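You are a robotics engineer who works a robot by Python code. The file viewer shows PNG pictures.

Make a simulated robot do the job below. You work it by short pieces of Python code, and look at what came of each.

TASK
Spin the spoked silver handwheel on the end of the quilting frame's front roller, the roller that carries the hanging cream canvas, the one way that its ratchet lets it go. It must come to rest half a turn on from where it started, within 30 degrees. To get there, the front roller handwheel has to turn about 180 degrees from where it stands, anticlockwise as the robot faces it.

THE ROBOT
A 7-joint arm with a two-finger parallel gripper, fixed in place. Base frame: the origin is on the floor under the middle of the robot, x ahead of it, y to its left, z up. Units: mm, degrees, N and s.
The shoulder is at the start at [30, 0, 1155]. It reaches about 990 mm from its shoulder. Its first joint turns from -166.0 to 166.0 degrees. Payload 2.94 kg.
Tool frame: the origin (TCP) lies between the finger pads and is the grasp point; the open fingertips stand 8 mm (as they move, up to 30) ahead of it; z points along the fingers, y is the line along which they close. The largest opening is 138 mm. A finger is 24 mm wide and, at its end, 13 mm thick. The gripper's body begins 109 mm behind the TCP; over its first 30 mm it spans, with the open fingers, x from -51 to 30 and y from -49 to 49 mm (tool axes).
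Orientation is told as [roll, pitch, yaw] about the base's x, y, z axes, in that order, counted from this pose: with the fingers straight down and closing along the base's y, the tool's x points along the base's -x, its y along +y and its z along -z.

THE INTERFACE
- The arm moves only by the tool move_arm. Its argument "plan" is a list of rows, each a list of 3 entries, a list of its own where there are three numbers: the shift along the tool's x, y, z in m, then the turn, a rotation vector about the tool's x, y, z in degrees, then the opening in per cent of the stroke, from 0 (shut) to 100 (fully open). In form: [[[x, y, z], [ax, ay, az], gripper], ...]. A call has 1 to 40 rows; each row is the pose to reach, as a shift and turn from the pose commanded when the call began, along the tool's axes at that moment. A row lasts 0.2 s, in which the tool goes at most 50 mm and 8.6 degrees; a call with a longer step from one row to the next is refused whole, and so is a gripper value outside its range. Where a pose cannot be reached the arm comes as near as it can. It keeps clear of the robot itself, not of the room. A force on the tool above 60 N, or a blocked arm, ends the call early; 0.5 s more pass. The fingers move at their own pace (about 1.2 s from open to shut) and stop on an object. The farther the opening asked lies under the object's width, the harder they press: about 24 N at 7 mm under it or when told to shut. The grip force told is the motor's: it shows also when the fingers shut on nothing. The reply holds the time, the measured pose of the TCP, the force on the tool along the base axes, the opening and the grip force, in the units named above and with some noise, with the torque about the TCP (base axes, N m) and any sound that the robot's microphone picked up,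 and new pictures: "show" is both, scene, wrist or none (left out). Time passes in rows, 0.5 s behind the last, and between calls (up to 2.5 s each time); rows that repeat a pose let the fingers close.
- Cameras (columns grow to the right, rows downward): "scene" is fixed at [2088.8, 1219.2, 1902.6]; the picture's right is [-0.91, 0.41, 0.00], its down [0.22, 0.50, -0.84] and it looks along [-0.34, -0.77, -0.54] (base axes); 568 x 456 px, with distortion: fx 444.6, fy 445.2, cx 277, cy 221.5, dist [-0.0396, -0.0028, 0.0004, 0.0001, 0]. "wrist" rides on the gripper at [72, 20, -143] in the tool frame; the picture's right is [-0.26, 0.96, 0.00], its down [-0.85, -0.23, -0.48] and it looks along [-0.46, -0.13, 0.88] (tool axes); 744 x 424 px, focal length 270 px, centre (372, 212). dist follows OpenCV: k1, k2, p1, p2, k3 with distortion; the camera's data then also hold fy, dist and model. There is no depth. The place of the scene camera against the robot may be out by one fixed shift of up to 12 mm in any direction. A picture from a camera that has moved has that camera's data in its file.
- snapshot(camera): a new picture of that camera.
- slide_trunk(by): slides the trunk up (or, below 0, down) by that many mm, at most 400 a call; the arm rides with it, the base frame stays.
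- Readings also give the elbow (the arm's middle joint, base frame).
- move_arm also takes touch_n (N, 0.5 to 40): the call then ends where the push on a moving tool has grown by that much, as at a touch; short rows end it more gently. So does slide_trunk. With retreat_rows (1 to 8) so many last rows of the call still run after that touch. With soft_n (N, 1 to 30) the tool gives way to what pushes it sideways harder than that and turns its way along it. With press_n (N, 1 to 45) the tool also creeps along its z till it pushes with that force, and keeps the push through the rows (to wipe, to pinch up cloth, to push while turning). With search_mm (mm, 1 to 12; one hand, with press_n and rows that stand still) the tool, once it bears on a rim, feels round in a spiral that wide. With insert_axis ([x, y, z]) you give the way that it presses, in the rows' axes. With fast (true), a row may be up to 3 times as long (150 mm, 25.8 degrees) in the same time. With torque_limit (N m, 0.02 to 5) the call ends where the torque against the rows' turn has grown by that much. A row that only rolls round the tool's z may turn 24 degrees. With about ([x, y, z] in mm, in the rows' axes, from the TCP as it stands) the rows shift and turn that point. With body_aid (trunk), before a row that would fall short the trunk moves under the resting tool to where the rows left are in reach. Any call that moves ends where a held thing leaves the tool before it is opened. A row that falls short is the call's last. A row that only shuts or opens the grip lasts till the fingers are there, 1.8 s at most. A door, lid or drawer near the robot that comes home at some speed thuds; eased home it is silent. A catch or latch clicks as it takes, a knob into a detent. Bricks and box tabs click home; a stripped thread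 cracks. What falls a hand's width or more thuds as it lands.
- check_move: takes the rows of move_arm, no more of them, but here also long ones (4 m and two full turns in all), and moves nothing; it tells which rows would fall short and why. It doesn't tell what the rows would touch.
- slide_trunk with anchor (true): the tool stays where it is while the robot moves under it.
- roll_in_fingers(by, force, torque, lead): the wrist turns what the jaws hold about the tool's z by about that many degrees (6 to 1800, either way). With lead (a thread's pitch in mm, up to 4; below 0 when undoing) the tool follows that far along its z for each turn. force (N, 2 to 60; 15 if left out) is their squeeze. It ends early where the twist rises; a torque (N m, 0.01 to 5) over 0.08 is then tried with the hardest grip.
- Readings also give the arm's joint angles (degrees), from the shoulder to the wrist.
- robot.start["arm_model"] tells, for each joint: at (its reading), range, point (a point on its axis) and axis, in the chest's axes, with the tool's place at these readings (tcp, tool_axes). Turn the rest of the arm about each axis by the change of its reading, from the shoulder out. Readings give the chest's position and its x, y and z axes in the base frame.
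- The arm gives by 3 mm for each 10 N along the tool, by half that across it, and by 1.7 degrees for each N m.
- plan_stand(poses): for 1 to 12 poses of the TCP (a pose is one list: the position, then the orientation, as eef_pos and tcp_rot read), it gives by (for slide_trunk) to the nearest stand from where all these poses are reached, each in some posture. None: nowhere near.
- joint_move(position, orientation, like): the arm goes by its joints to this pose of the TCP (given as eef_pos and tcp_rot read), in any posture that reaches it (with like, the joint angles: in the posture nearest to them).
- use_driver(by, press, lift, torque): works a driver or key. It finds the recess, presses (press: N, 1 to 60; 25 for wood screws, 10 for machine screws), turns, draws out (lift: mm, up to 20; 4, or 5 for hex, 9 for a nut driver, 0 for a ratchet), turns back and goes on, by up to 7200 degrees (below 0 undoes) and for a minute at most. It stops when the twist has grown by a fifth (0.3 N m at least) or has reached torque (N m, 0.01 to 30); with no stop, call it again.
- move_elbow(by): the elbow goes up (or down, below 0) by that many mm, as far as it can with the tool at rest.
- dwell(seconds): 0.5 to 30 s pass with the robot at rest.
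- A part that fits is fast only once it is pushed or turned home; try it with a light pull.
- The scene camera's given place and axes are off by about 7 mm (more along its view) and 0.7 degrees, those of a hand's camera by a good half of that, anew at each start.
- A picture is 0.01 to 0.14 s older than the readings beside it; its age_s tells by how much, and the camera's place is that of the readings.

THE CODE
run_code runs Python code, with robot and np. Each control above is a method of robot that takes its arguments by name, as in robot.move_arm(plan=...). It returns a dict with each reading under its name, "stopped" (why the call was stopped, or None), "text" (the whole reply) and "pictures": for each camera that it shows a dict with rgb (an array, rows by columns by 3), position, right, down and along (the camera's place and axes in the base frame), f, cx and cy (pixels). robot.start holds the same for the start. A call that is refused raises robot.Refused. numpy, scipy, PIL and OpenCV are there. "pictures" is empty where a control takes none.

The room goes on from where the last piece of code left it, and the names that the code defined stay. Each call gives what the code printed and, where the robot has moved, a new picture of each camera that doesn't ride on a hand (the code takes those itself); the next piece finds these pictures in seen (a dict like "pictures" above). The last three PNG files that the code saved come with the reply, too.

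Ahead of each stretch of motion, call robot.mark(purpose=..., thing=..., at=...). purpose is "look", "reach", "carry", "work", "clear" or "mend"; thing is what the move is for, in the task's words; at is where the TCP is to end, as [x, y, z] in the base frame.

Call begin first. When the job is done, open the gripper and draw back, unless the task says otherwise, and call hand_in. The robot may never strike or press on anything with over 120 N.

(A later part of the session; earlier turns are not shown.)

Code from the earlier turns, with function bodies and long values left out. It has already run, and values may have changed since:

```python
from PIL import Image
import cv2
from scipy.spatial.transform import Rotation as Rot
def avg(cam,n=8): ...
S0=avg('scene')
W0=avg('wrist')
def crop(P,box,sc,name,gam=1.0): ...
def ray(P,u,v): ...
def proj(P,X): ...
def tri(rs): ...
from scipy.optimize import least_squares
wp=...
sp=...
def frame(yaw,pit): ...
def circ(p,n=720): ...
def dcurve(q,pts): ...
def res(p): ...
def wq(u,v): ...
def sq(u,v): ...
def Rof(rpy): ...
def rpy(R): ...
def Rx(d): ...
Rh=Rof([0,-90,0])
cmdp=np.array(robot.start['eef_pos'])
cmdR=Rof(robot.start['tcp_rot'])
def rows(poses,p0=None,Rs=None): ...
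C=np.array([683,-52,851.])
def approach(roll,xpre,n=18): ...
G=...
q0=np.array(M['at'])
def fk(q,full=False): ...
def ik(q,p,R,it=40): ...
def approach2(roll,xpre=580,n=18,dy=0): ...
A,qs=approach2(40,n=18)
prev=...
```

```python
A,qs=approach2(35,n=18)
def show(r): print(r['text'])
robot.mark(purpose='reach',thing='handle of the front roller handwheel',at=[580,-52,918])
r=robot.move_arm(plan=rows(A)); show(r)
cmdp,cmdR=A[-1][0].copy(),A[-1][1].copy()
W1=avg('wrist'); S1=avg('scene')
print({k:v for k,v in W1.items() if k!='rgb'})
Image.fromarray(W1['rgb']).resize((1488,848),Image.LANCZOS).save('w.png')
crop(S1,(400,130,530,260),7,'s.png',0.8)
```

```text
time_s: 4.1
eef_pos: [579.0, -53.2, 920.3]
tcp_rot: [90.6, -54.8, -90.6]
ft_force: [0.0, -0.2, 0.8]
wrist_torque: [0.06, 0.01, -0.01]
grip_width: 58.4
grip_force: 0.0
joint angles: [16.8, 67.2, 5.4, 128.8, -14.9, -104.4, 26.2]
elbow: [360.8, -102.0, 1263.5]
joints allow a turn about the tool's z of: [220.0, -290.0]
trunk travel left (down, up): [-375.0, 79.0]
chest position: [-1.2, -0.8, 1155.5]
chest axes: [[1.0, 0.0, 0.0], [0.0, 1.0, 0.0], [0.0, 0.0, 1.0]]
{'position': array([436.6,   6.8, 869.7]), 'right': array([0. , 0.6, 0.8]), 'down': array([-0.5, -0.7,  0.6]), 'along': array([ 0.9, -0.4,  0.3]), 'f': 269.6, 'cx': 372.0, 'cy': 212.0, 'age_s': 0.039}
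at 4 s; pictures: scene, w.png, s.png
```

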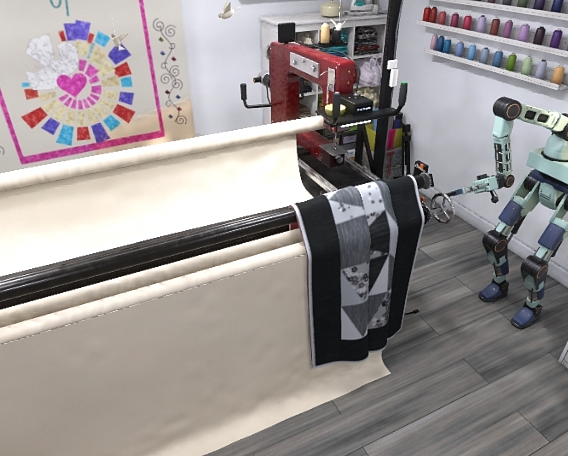

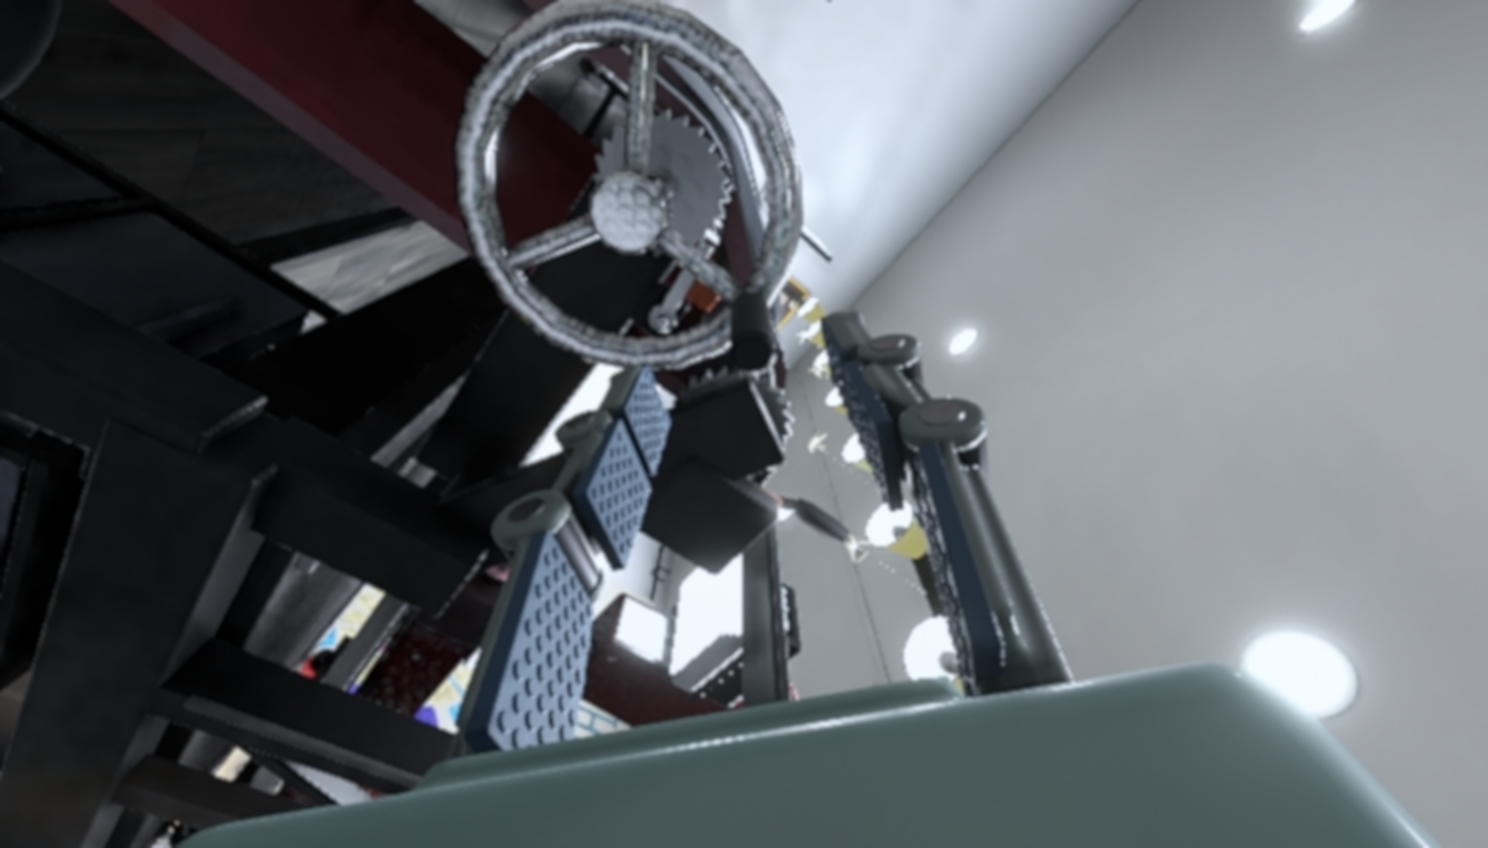

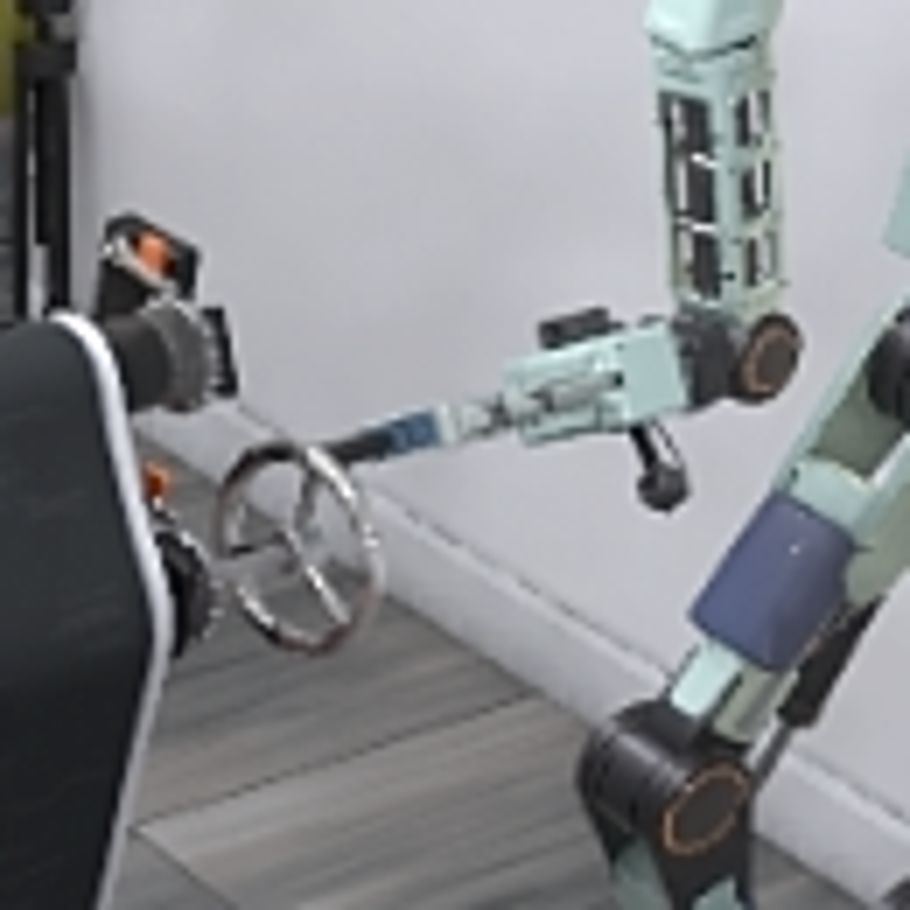

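```python
from PIL import ImageDraw
np.set_printoptions(precision=2)
def overlay(P,box,sc,name,curves,gam=0.6):
    im=crop(P,box,sc,name,gam); d=ImageDraw.Draw(im)
    for c,col in curves:
        for u,v in (proj(P,c)+.5-np.array(box[:2]))*sc: d.ellipse((u-1.5,v-1.5,u+1.5,v+1.5),fill=col)
    im.save(name)
pw=np.array([683.4,-52.1,849.8,66.9,0,0])
overlay(W1,(220,0,430,200),5,'w.png',[(circ(pw,60),'red'),(np.array([[627.5,-51,920],[683,-52,917],[683.4,-52.1,849.8]]),'lime')])
crop(W1,(340,120,420,200),12,'w2.png',0.5)
```

```text
at 4 s; pictures: w.png, w2.png
```

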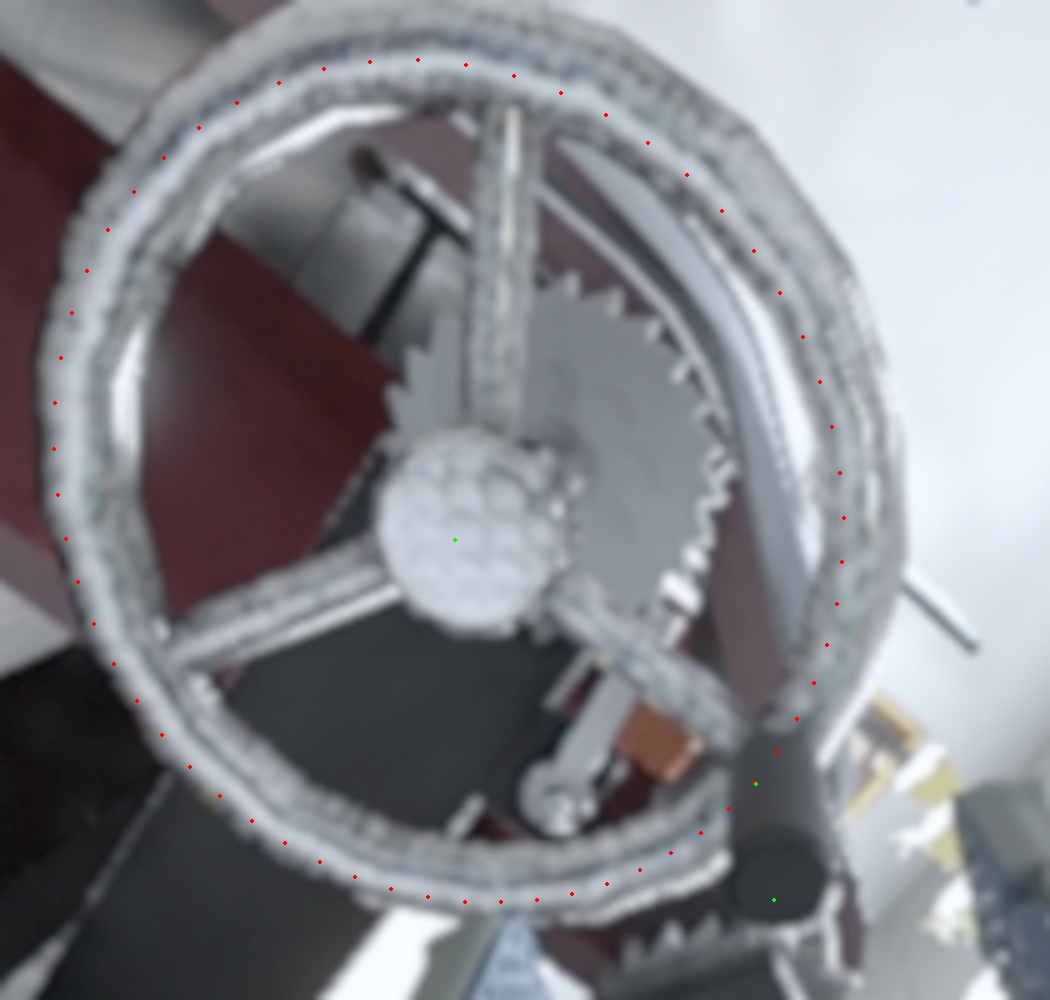

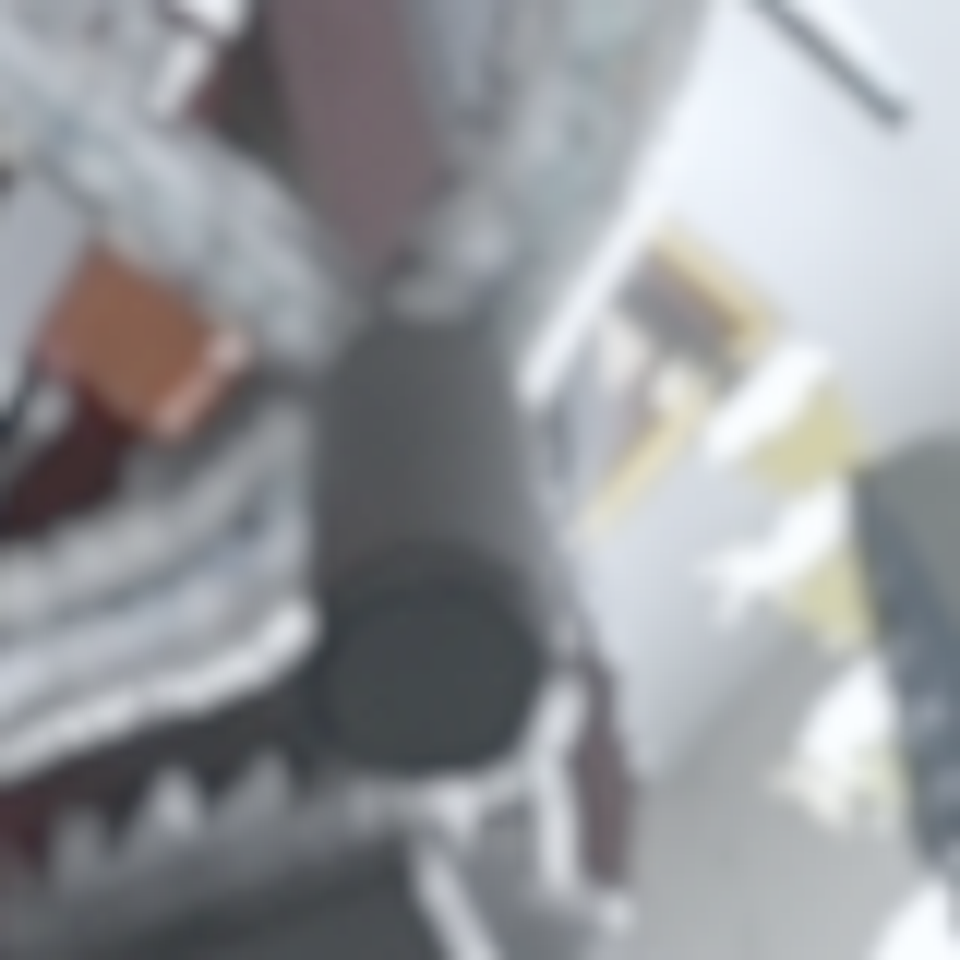

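```python
w1p=np.array([(90,440),(110,300),(175,175),(300,80),(430,55),(570,75),(700,160),(810,290),(855,450),(850,590),(810,690),(680,850),(520,880),(380,860),(240,780),(130,630)])/5+[220,0]-np.array(.5)
def res(p):
    c=circ(p); return np.r_[dcurve(proj(W0,c),wp),0.5*dcurve(proj(S0,c),sp),dcurve(proj(W1,c),w1p),p[5]*200,p[4]*50]
rr=least_squares(res,pw,x_scale=[1,1,1,1,.01,.01]); print(rr.x[:4],np.degrees(rr.x[4:]),np.round(rr.fun,1))
def w1q(u,v): return ray(W1,u/12+340-.5,v/12+120-.5)
print('tip',tri([wq(410,240),w1q(428,665)]), tri([wq(410,240),w1q(428,665),sq(705,318)]))
print('base',tri([wq(462,462),w1q(412,400)]))
def atx(r,x): o,d=r; return o+d*(x-o[0])/d[0]
for x in (624,628,632): print(x,atx(w1q(428,665),x))
for x in (668,673,678): print('hub',x,atx(ray(W1,467/5+220-.5,530/5-.5),x))
now=robot.dwell(seconds=0.5) if False else r
pT=np.array(r['eef_pos']); RT=Rof(r['tcp_rot'])
pts=np.array([[sx*12,sy*29.2,z] for sx in(-1,1) for sy in(-1,1) for z in (26,0,-20,-40)])
overlay(W1,(270,130,490,310),5,'w.png',[(pT+pts@RT.T,'red')])
overlay(W1,(220,0,430,200),5,'w2.png',[(circ(rr.x,60),'red')])
```

```text
[683.03 -47.92 851.72  65.42] [ 0.   -0.13] [ 1.9  2.6  1.4  0.9  0.5  0.3 -1.2 -1.9 -1.  -0.   1.1  0.8  0.9 -0.5 -0.7 -0.5 -0.3  0.1  0.3  0.2  0.2  0.5  0.1 -0.5 -0.4 -1.2 -1.2 -0.4  0.2  0.   1.2
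  0.2  1.4 -0.  -0.6 -1.9  1.3 -1.3 -0.5  0.5  0.1 -0.4  0. ]
tip (array([628.7 , -49.17, 918.4 ]), [np.float64(1.0633937819249653), np.float64(1.0633937819249075)]) (array([628.64, -49.92, 920.03]), [np.float64(0.966836066364311), np.float64(2.332478425358939), np.float64(2.3621753457835344)])
base (array([682.91, -50.02, 917.14]), [np.float64(2.2998942738408488), np.float64(2.2998942738408763)])
624 [624.   -46.72 917.2 ]
628 [628.   -47.87 918.21]
632 [632.   -49.01 919.23]
hub 668 [668.   -45.98 851.71]
hub 673 [673.   -47.12 851.32]
hub 678 [678.   -48.26 850.93]
at 4 s; pictures: w.png, w2.png
```

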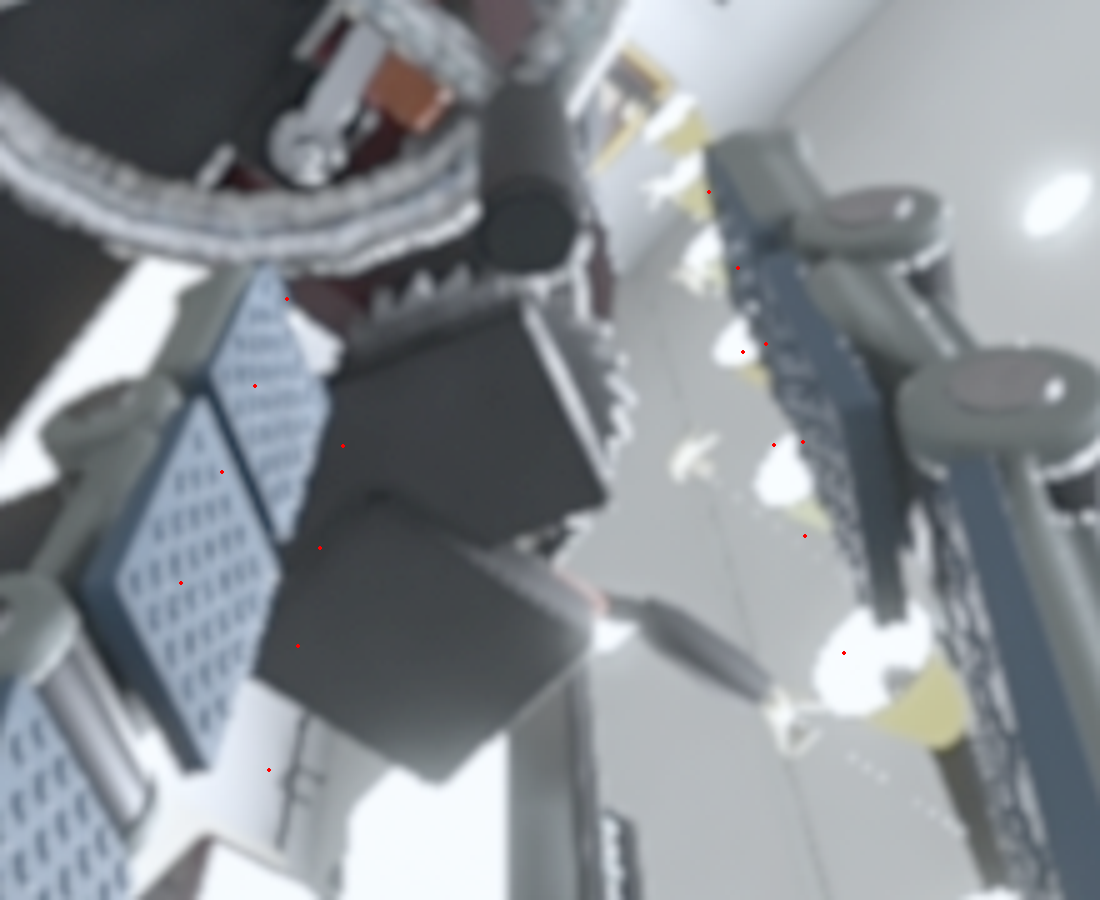

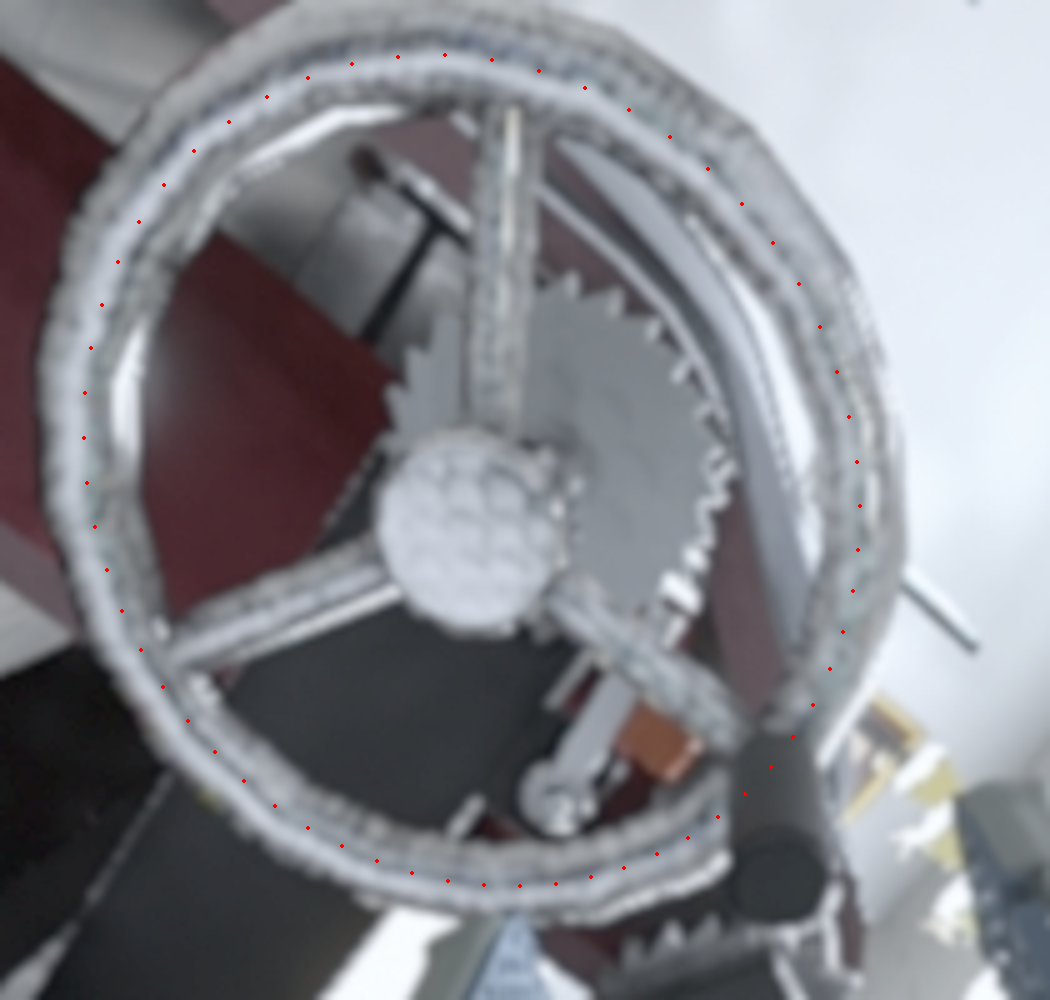

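```python
def two(P,b1,b2,name,sc=10,gam=.7):
    a=crop(P,b1,sc,'t.png',gam); b=crop(P,b2,sc,'t.png',gam)
    im=Image.new('RGB',(a.width+b.width,a.height)); im.paste(a,(0,0)); im.paste(b,(a.width,0)); im.save(name)
two(W0,(220,200,290,290),(475,140,545,230),'a.png')
two(W1,(280,170,350,260),(400,145,470,235),'b.png')
import os; os.remove('t.png')
```

```text
at 4 s; pictures: a.png, b.png
```

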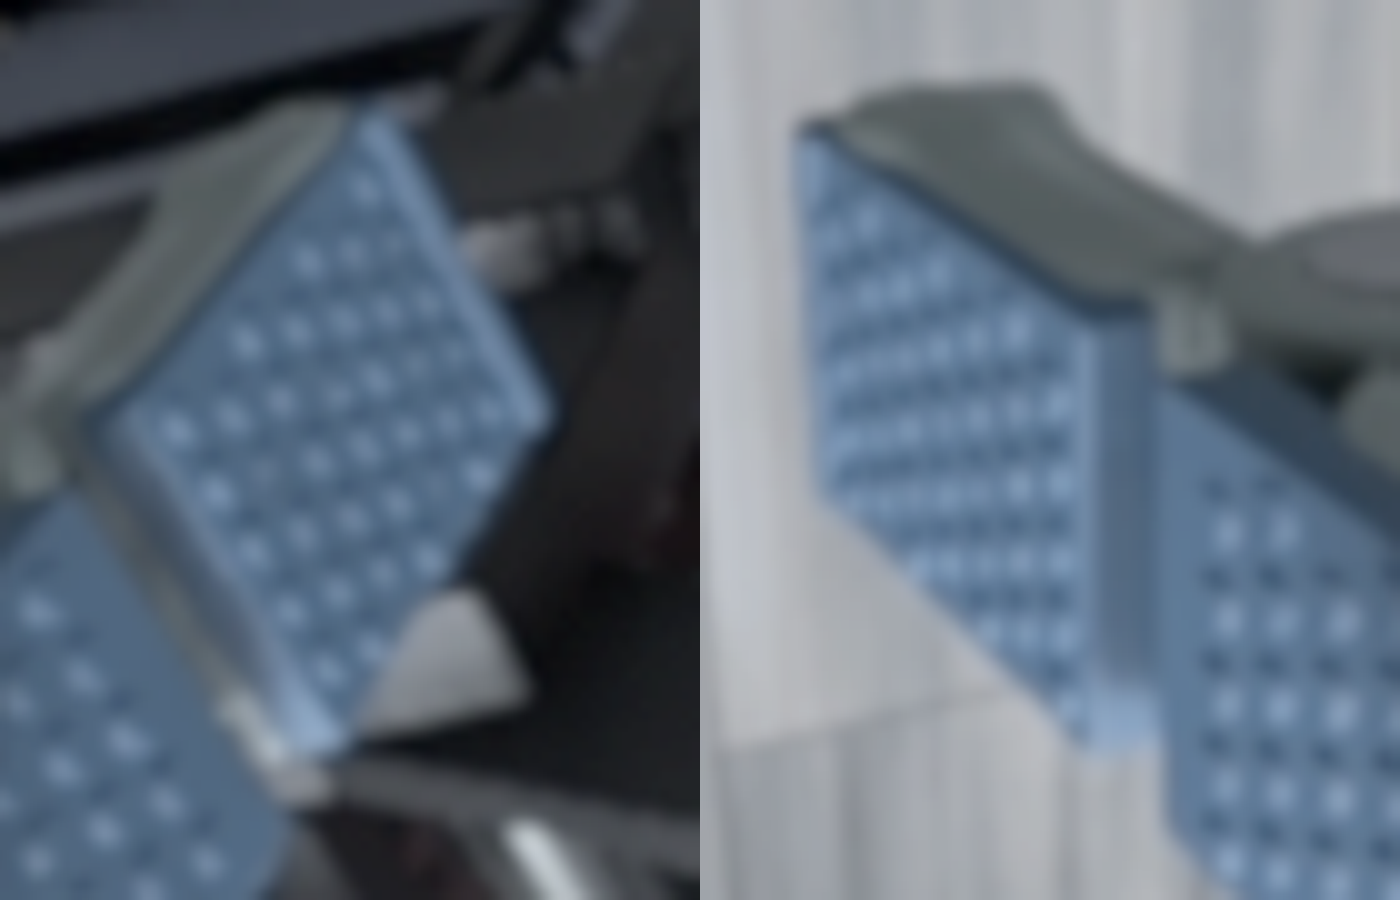

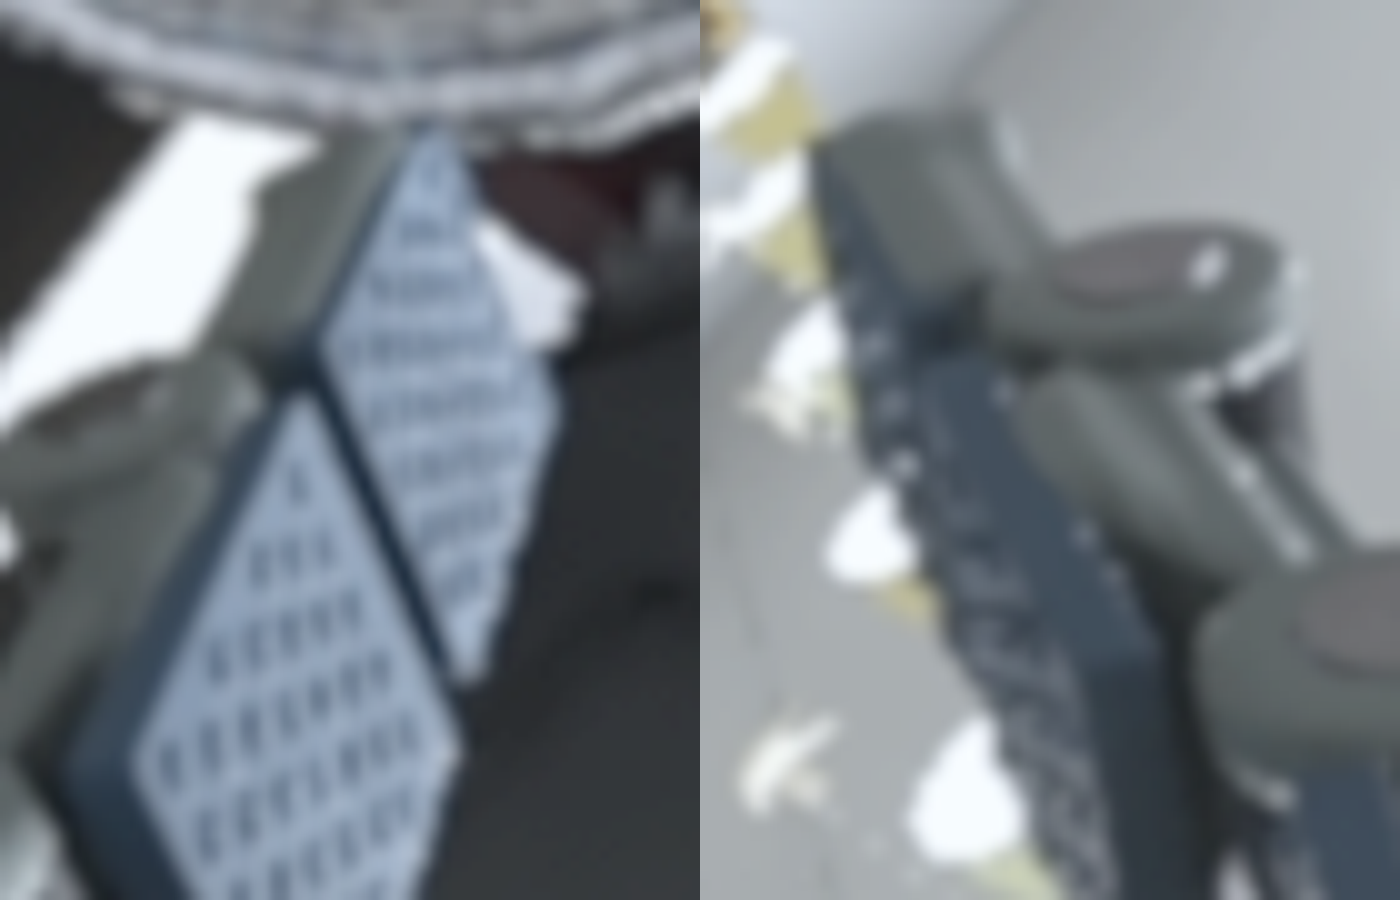

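```python
def px(l,o,off=0): return np.array([((u-off)/10+o[0]-.5,v/10+o[1]-.5) for u,v in l])
f0=np.r_[px([(385,105),(555,410),(335,755),(128,412)],(220,200)),px([(797,130),(815,495),(1085,755),(1085,320)],(475,140),700)]
f1=np.r_[px([(445,118),(562,410),(475,690),(322,345)],(280,170)),px([(808,145),(862,455),(915,350)],(400,145),700)]
def cam(P,dt,dr):
    B=np.c_[P['right'],P['down'],P['along']]; B2=B@Rot.from_rotvec(np.radians(dr)).as_matrix()
    Q=dict(P); Q['position']=P['position']+B@dt; Q['right'],Q['down'],Q['along']=B2.T; return Q
p0T=np.array(robot.start['eef_pos']); R0T=Rof(robot.start['tcp_rot'])
# camera in the tool frame from the start data
Wt=dict(W0); Wt['position']=R0T.T@(W0['position']-p0T)
for k in('right','down','along'): Wt[k]=R0T.T@W0[k]
print(Wt['position'])
def pads(w,z,L,h): return np.array([[h,-w,z],[-h,-w,z],[-h,-w,z-L],[h,-w,z-L],[h,w,z],[-h,w,z],[-h,w,z-L],[h,w,z-L]])
tipW0=np.array([410,240])/8+[335,175]-np.array(.5); tipW1=np.array([428,665])/12+[340,120]-np.array(.5); tipS=np.array([705,318])/14+[405,170]-np.array(.5)
hubW1=np.array([467,530])/5+[220,0]-np.array(.5)
def unpack(v): return v[:6],v[6:9],v[9:12],v[12:15],v[15:18],v[18:21],v[21:]
def res(v):
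    p,dt,dr,st,sr,tip,(z0,z1,L,h,dw,hx)=unpack(v); p=np.r_[p[:4],np.radians(p[4:])]
    a,b,t,s=cam(W0,dt,dr),cam(W1,dt,dr),cam(Wt,dt,dr),cam(S0,st,sr); c=circ(p); ax=frame(p[4],p[5])[0]
    d=tip-p[:3]; rad=np.linalg.norm(d-(d@ax)*ax)
    return np.r_[dcurve(proj(a,c),wp)/.7,dcurve(proj(s,c),sp)/.5,dcurve(proj(b,c),w1p)/1.,
      (proj(a,tip)[0]-tipW0)/1,(proj(b,tip)[0]-tipW1)/.5,(proj(s,tip)[0]-tipS)/.7,(proj(b,p[:3]-hx*ax)[0]-hubW1)/.7,(hx-10)/5,(rad-p[3])/2,
      (proj(t,pads(68.85+dw,z0,L,h))-f0).ravel()/.8,(proj(t,pads(29.2+dw,z1,L,h)[[0,1,2,3,4,5,7]])-f1).ravel()/.8,
      dt/2.5,dr/.3,st/7,sr/.5,(z0-8)/1.5,(h-12)/1,dw/1,v[4]/3,v[5]/.2]
v0=np.r_[683,-49,851,66,0,0,np.zeros(12),628,-49,918,8,27,25,12,0,10]
ba=least_squares(res,v0)
for n_,x in zip('wheel dt dr st sr tip misc'.split(),unpack(ba.x)): print(n_,x)
print(np.round(ba.fun,1)); print(np.sqrt(np.diag(np.linalg.inv(ba.jac.T@ba.jac))))
```

```text
[  71.6   19.5 -142.2]
wheel [685.25 -49.06 854.26  66.07  -0.29  -0.07]
dt [0.07 2.48 0.14]
dr [-0.05  0.33  0.09]
st [ 0.14 -0.01  2.49]
sr [ 0.02  0.08 -0.  ]
tip [629.64 -49.59 921.47]
misc [ 6.29 26.44 34.76 11.66  0.88  9.67]
[-0.4  1.5  0.6  0.5  0.4  0.9 -0.3 -0.9 -0.3  0.5  1.4  0.4 -0.5 -0.1 -0.8 -0.3  0.1  0.1  0.1 -0.6 -0.9  0.1  0.  -1.1 -0.2 -1.  -1.1 -0.4  0.  -0.3  0.8
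 -0.2  1.  -0.2 -0.6 -1.7  1.7 -0.8 -0.   0.8  0.4 -1.  -0.4  0.2 -0.2 -0.7  0.6  0.5  0.7 -0.1  0.5 -0.1 -0.9 -1.3 -1.7  1.5 -0.4  1.   0.4 -0.2 -1.4  1.
 -1.1  0.9  1.8 -0.4  1.8 -1.7  0.3 -2.2  0.5  0.2 -0.2  1.7  1.1  0.  -0.5  1.6  0.6 -2.7 -1.5  0.   1.   0.1 -0.2  1.1  0.3  0.  -0.   0.4  0.   0.2 -0.
 -1.1 -0.3  0.9 -0.1 -0.4]
[1.17 0.69 0.56 0.44 0.6  0.19 0.42 0.85 1.19 0.2  0.13 0.11 6.59 6.55 6.76 0.24 0.18 0.45 1.6  0.74 0.67 1.09 1.27 0.51 0.15 0.34 2.64]
at 4 s; pictures: none, as the robot has not moved
```

```python
B=np.c_[W1['right'],W1['down'],W1['along']]; Bt=np.c_[Wt['right'],Wt['down'],Wt['along']]
Rn=B@np.linalg.inv(Bt); pn=W1['position']-Rn@Wt['position']; print('tcp now',pn,rpy(Rn))
C=np.array([685.2,-49.1,854.2]); G=np.array([638,-49.5,920.5])
Rg=cmdR.copy(); A=[]
for s,sl,g in [(.12,.4,40),(.35,.8,36),(.62,1,32),(.86,1,28),(1,1,24)]:
    p=cmdp+(G-cmdp)*np.array([s,sl,sl]); A.append((p,Rg,g))
A.append((G,Rg,0))
robot.mark(purpose='reach',thing='handle of the front roller handwheel',at=G.tolist())
r=robot.move_arm(plan=rows(A)); show(r); cmdp=G.copy()
W2=avg('wrist',4); Image.fromarray(W2['rgb']).resize((1488,848),Image.LANCZOS).save('w.png')
S2=avg('scene',4); crop(S2,(400,150,500,250),9,'s.png',0.8)
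```

```text
tcp now [578.41 -50.84 917.59] [ 90.31 -54.99 -90.49]
time_s: 5.9
eef_pos: [638.2, -49.0, 920.9]
tcp_rot: [90.4, -55.2, -90.1]
ft_force: [0.3, 1.2, 1.8]
wrist_torque: [0.08, -0.11, 0.03]
grip_width: 17.4
grip_force: 23.4
joint angles: [15.8, 66.1, 7.0, 120.3, -13.1, -94.9, 27.2]
elbow: [357.3, -88.0, 1270.9]
joints allow a turn about the tool's z of: [220.0, -290.0]
trunk travel left (down, up): [-375.0, 79.0]
chest position: [-1.3, -0.6, 1155.5]
chest axes: [[1.0, 0.0, 0.0001], [0.0, 1.0, -0.0002], [-0.0001, 0.0002, 1.0]]
at 6 s; pictures: scene, w.png, s.png
```

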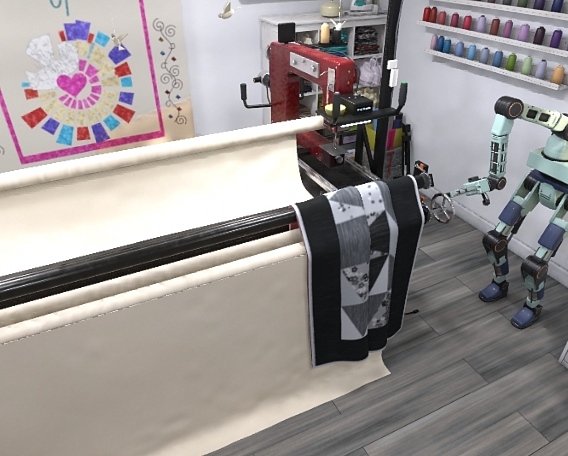

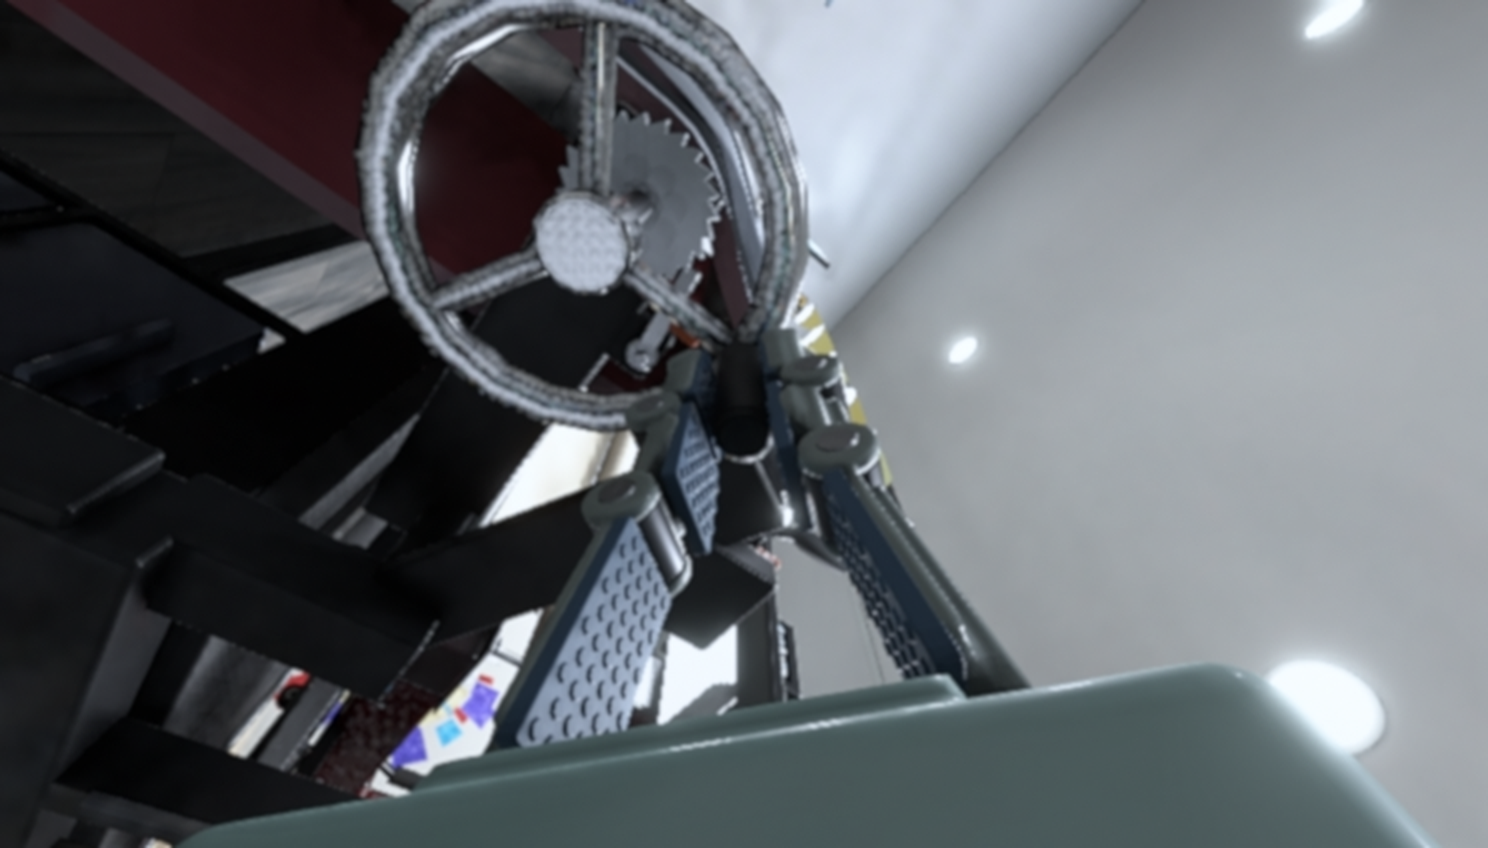

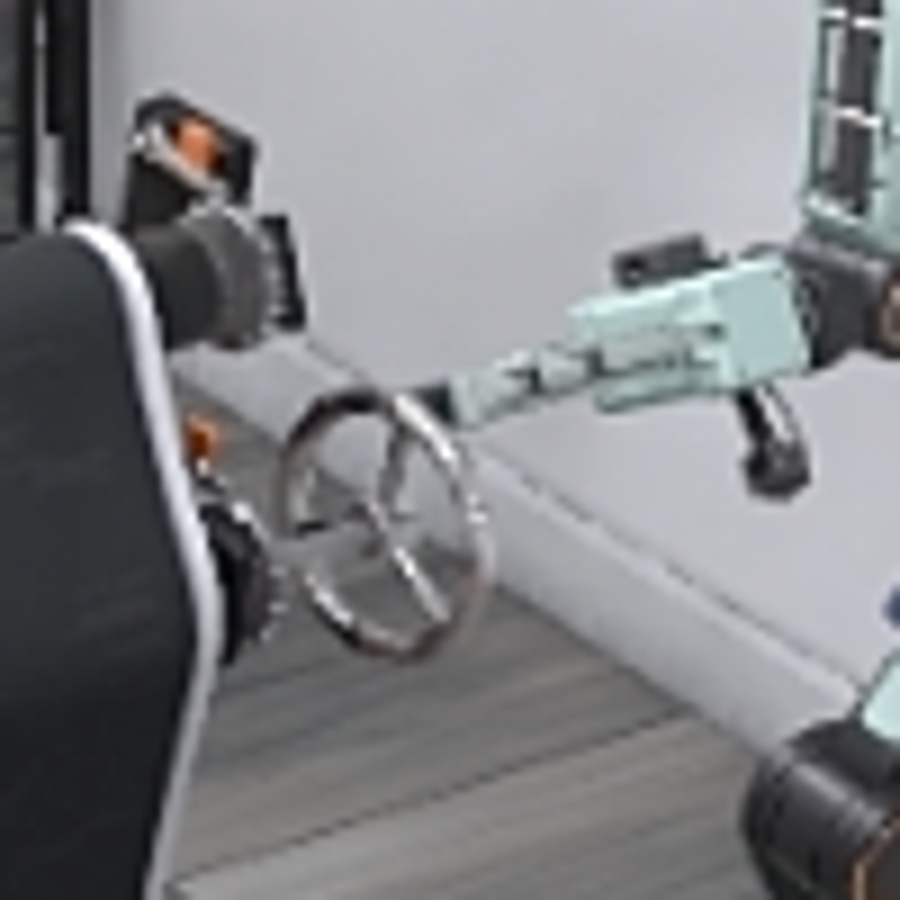

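```python
steps=np.array([2,4,6]+[7.8]*20+[6,4,2]); ang=np.cumsum(steps); print(ang[-1])
T=[(C+Rx(-a)@(G-C),Rx(-a)@Rg,0) for a in ang]
c=robot.check_move(plan=rows(T+[(T[-1][0]-[90,0,0],T[-1][1],0)])); print(c['text'])
if c['text'].startswith('every row'):
    robot.mark(purpose='work',thing='front roller handwheel',at=T[-1][0].tolist())
    r=robot.move_arm(plan=rows(T),touch_n=35); show(r); print(r['stopped'])
    if r['stopped'] is None: cmdp,cmdR=T[-1][0].copy(),T[-1][1].copy()
    W3=avg('wrist',4); Image.fromarray(W3['rgb']).resize((1488,848),Image.LANCZOS).save('w.png')
    S3=avg('scene',4); crop(S3,(400,150,500,250),9,'s.png',0.8)
```

```text
180.00000000000003
every row is in reach
time_s: 14.8
eef_pos: [637.9, -41.1, 793.5]
tcp_rot: [-91.1, 54.8, 90.3]
ft_force: [-5.9, 15.8, 10.8]
wrist_torque: [0.23, 0.22, 0.16]
grip_width: 18.0
grip_force: 23.7
joint angles: [-32.4, 99.9, -35.0, 102.5, 30.9, -90.8, -103.2]
elbow: [336.6, 170.6, 1066.0]
joints allow a turn about the tool's z of: [360.0, -90.0]
trunk travel left (down, up): [-375.0, 79.0]
chest position: [-1.1, 1.4, 1153.9]
chest axes: [[1.0, 0.0, 0.0016], [0.0, 1.0, -0.0014], [-0.0016, 0.0014, 1.0]]
None
at 15 s; pictures: scene, w.png, s.png
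```

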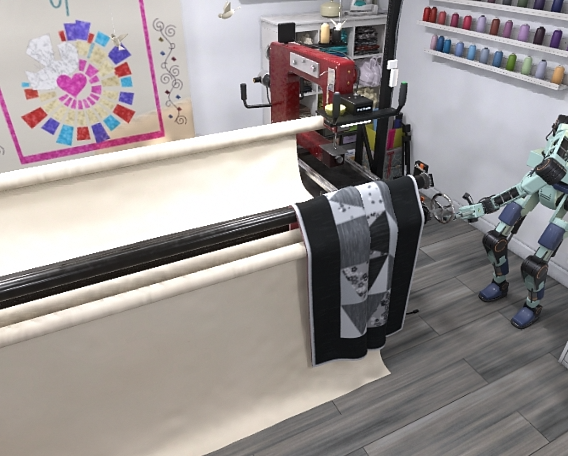

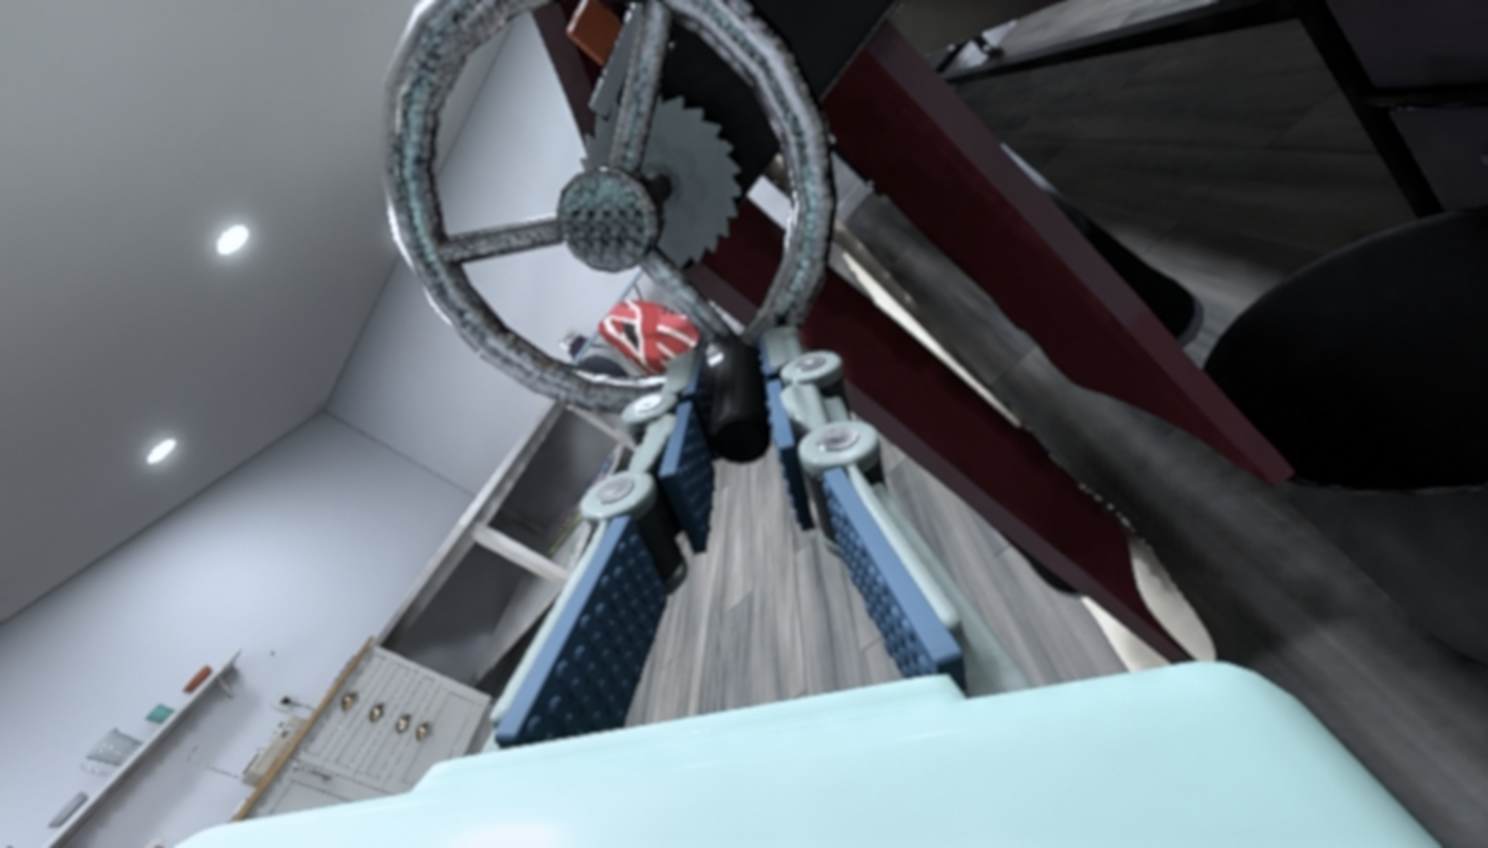

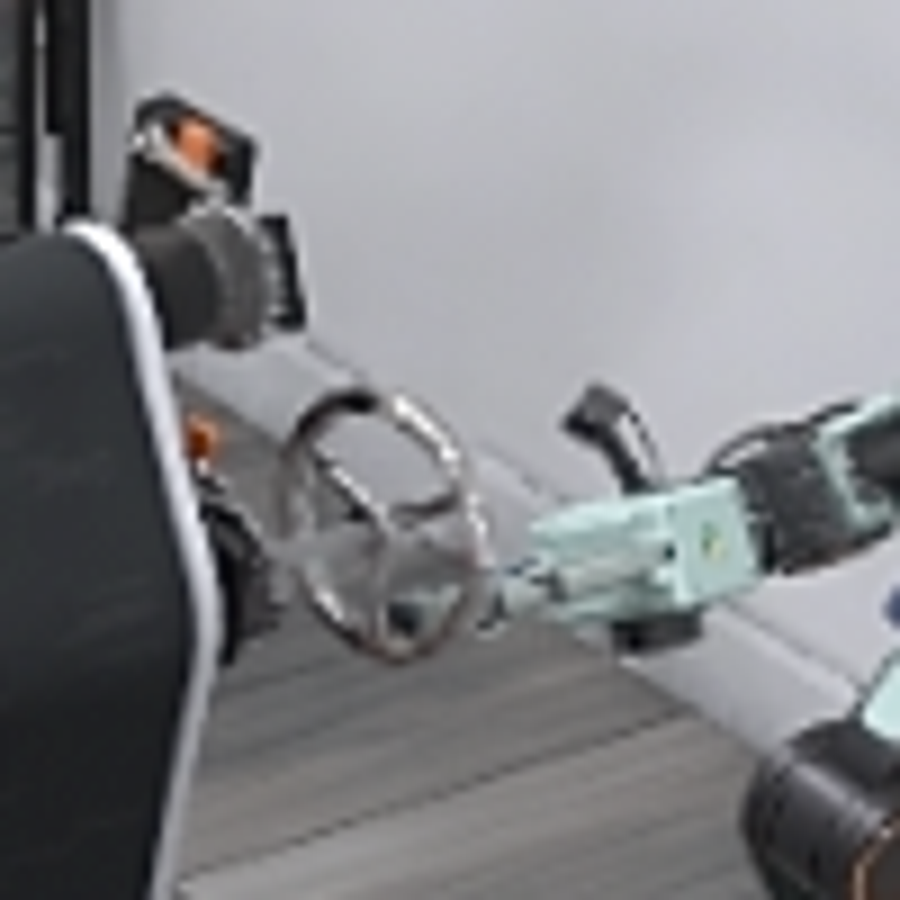

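```python
_,dt,dr,st,sr,_,_=unpack(ba.x)
def spokes(P,xw=685.2,hub=None,name=None):
    Q=cam(P,dt,dr)
    ys=np.arange(-90,90,.25); Y,Z=np.meshgrid(C[1]-ys,C[2]-ys)   # as the robot faces it
    uv=proj(Q,np.c_[np.full(Y.size,xw),Y.ravel(),Z.ravel()]).astype(np.float32)
    im=cv2.remap((255*(P['rgb']/255.)**.7).astype(np.uint8),uv[:,0].reshape(Y.shape),uv[:,1].reshape(Y.shape),cv2.INTER_CUBIC)
    cv2.circle(im,(360,360),264,(255,0,0),1); cv2.line(im,(360,0),(360,720),(0,255,0),1); cv2.line(im,(0,360),(720,360),(0,255,0),1)
    return im
Image.fromarray(np.hstack([spokes(W1),spokes(W3)])).save('w.png')
```

```text
at 15 s; pictures: w.png
```

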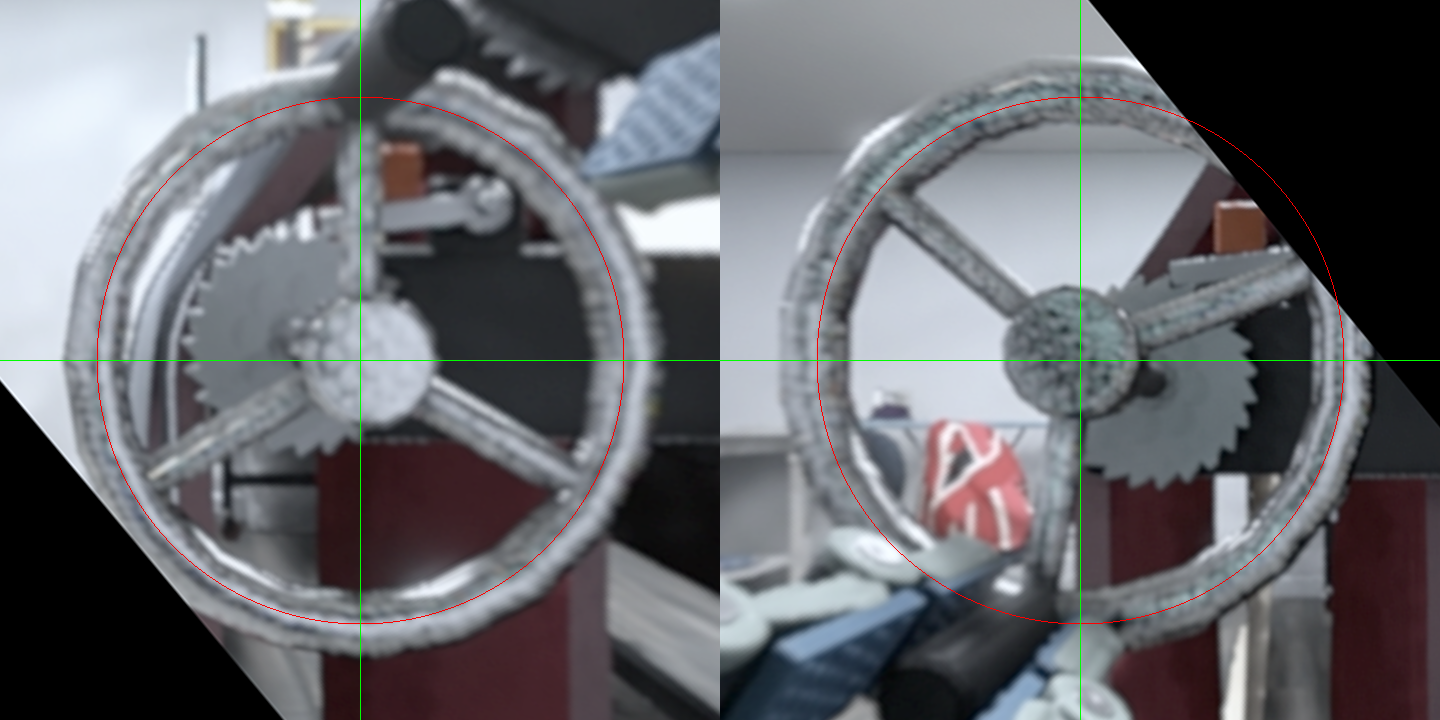

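```python
T=[(C+Rx(-a)@(G-C)+np.array([0,0,dz]),Rx(-a)@Rg,0) for a,dz in ((183,1),(188,2.5),(192,3.5))]
print(robot.check_move(plan=rows(T+[(T[-1][0]-[100,0,0],T[-1][1],0)]))['text'])
robot.mark(purpose='work',thing='front roller handwheel',at=T[-1][0].tolist())
r=robot.move_arm(plan=rows(T),touch_n=25); show(r); print(r['stopped'])
if r['stopped'] is None: cmdp,cmdR=T[-1][0].copy(),T[-1][1].copy()
W4=avg('wrist',4); Image.fromarray(np.hstack([spokes(W3),spokes(W4)])).save('w.png')
```

```text
every row is in reach
time_s: 15.9
eef_pos: [637.5, -53.0, 794.7]
tcp_rot: [-90.5, 66.6, 90.7]
ft_force: [-4.3, 17.9, 0.6]
wrist_torque: [0.21, -0.13, 0.11]
grip_width: 18.0
grip_force: 24.2
joint angles: [-34.0, 102.4, -38.2, 102.6, 32.7, -89.5, -111.1]
elbow: [324.2, 176.5, 1049.2]
joints allow a turn about the tool's z of: [360.0, -70.0]
trunk travel left (down, up): [-375.0, 79.0]
chest position: [-1.2, 2.5, 1154.3]
chest axes: [[1.0, 0.0, 0.0004], [0.0, 1.0, -0.0015], [-0.0004, 0.0015, 1.0]]
None
at 16 s; pictures: scene, w.png
```

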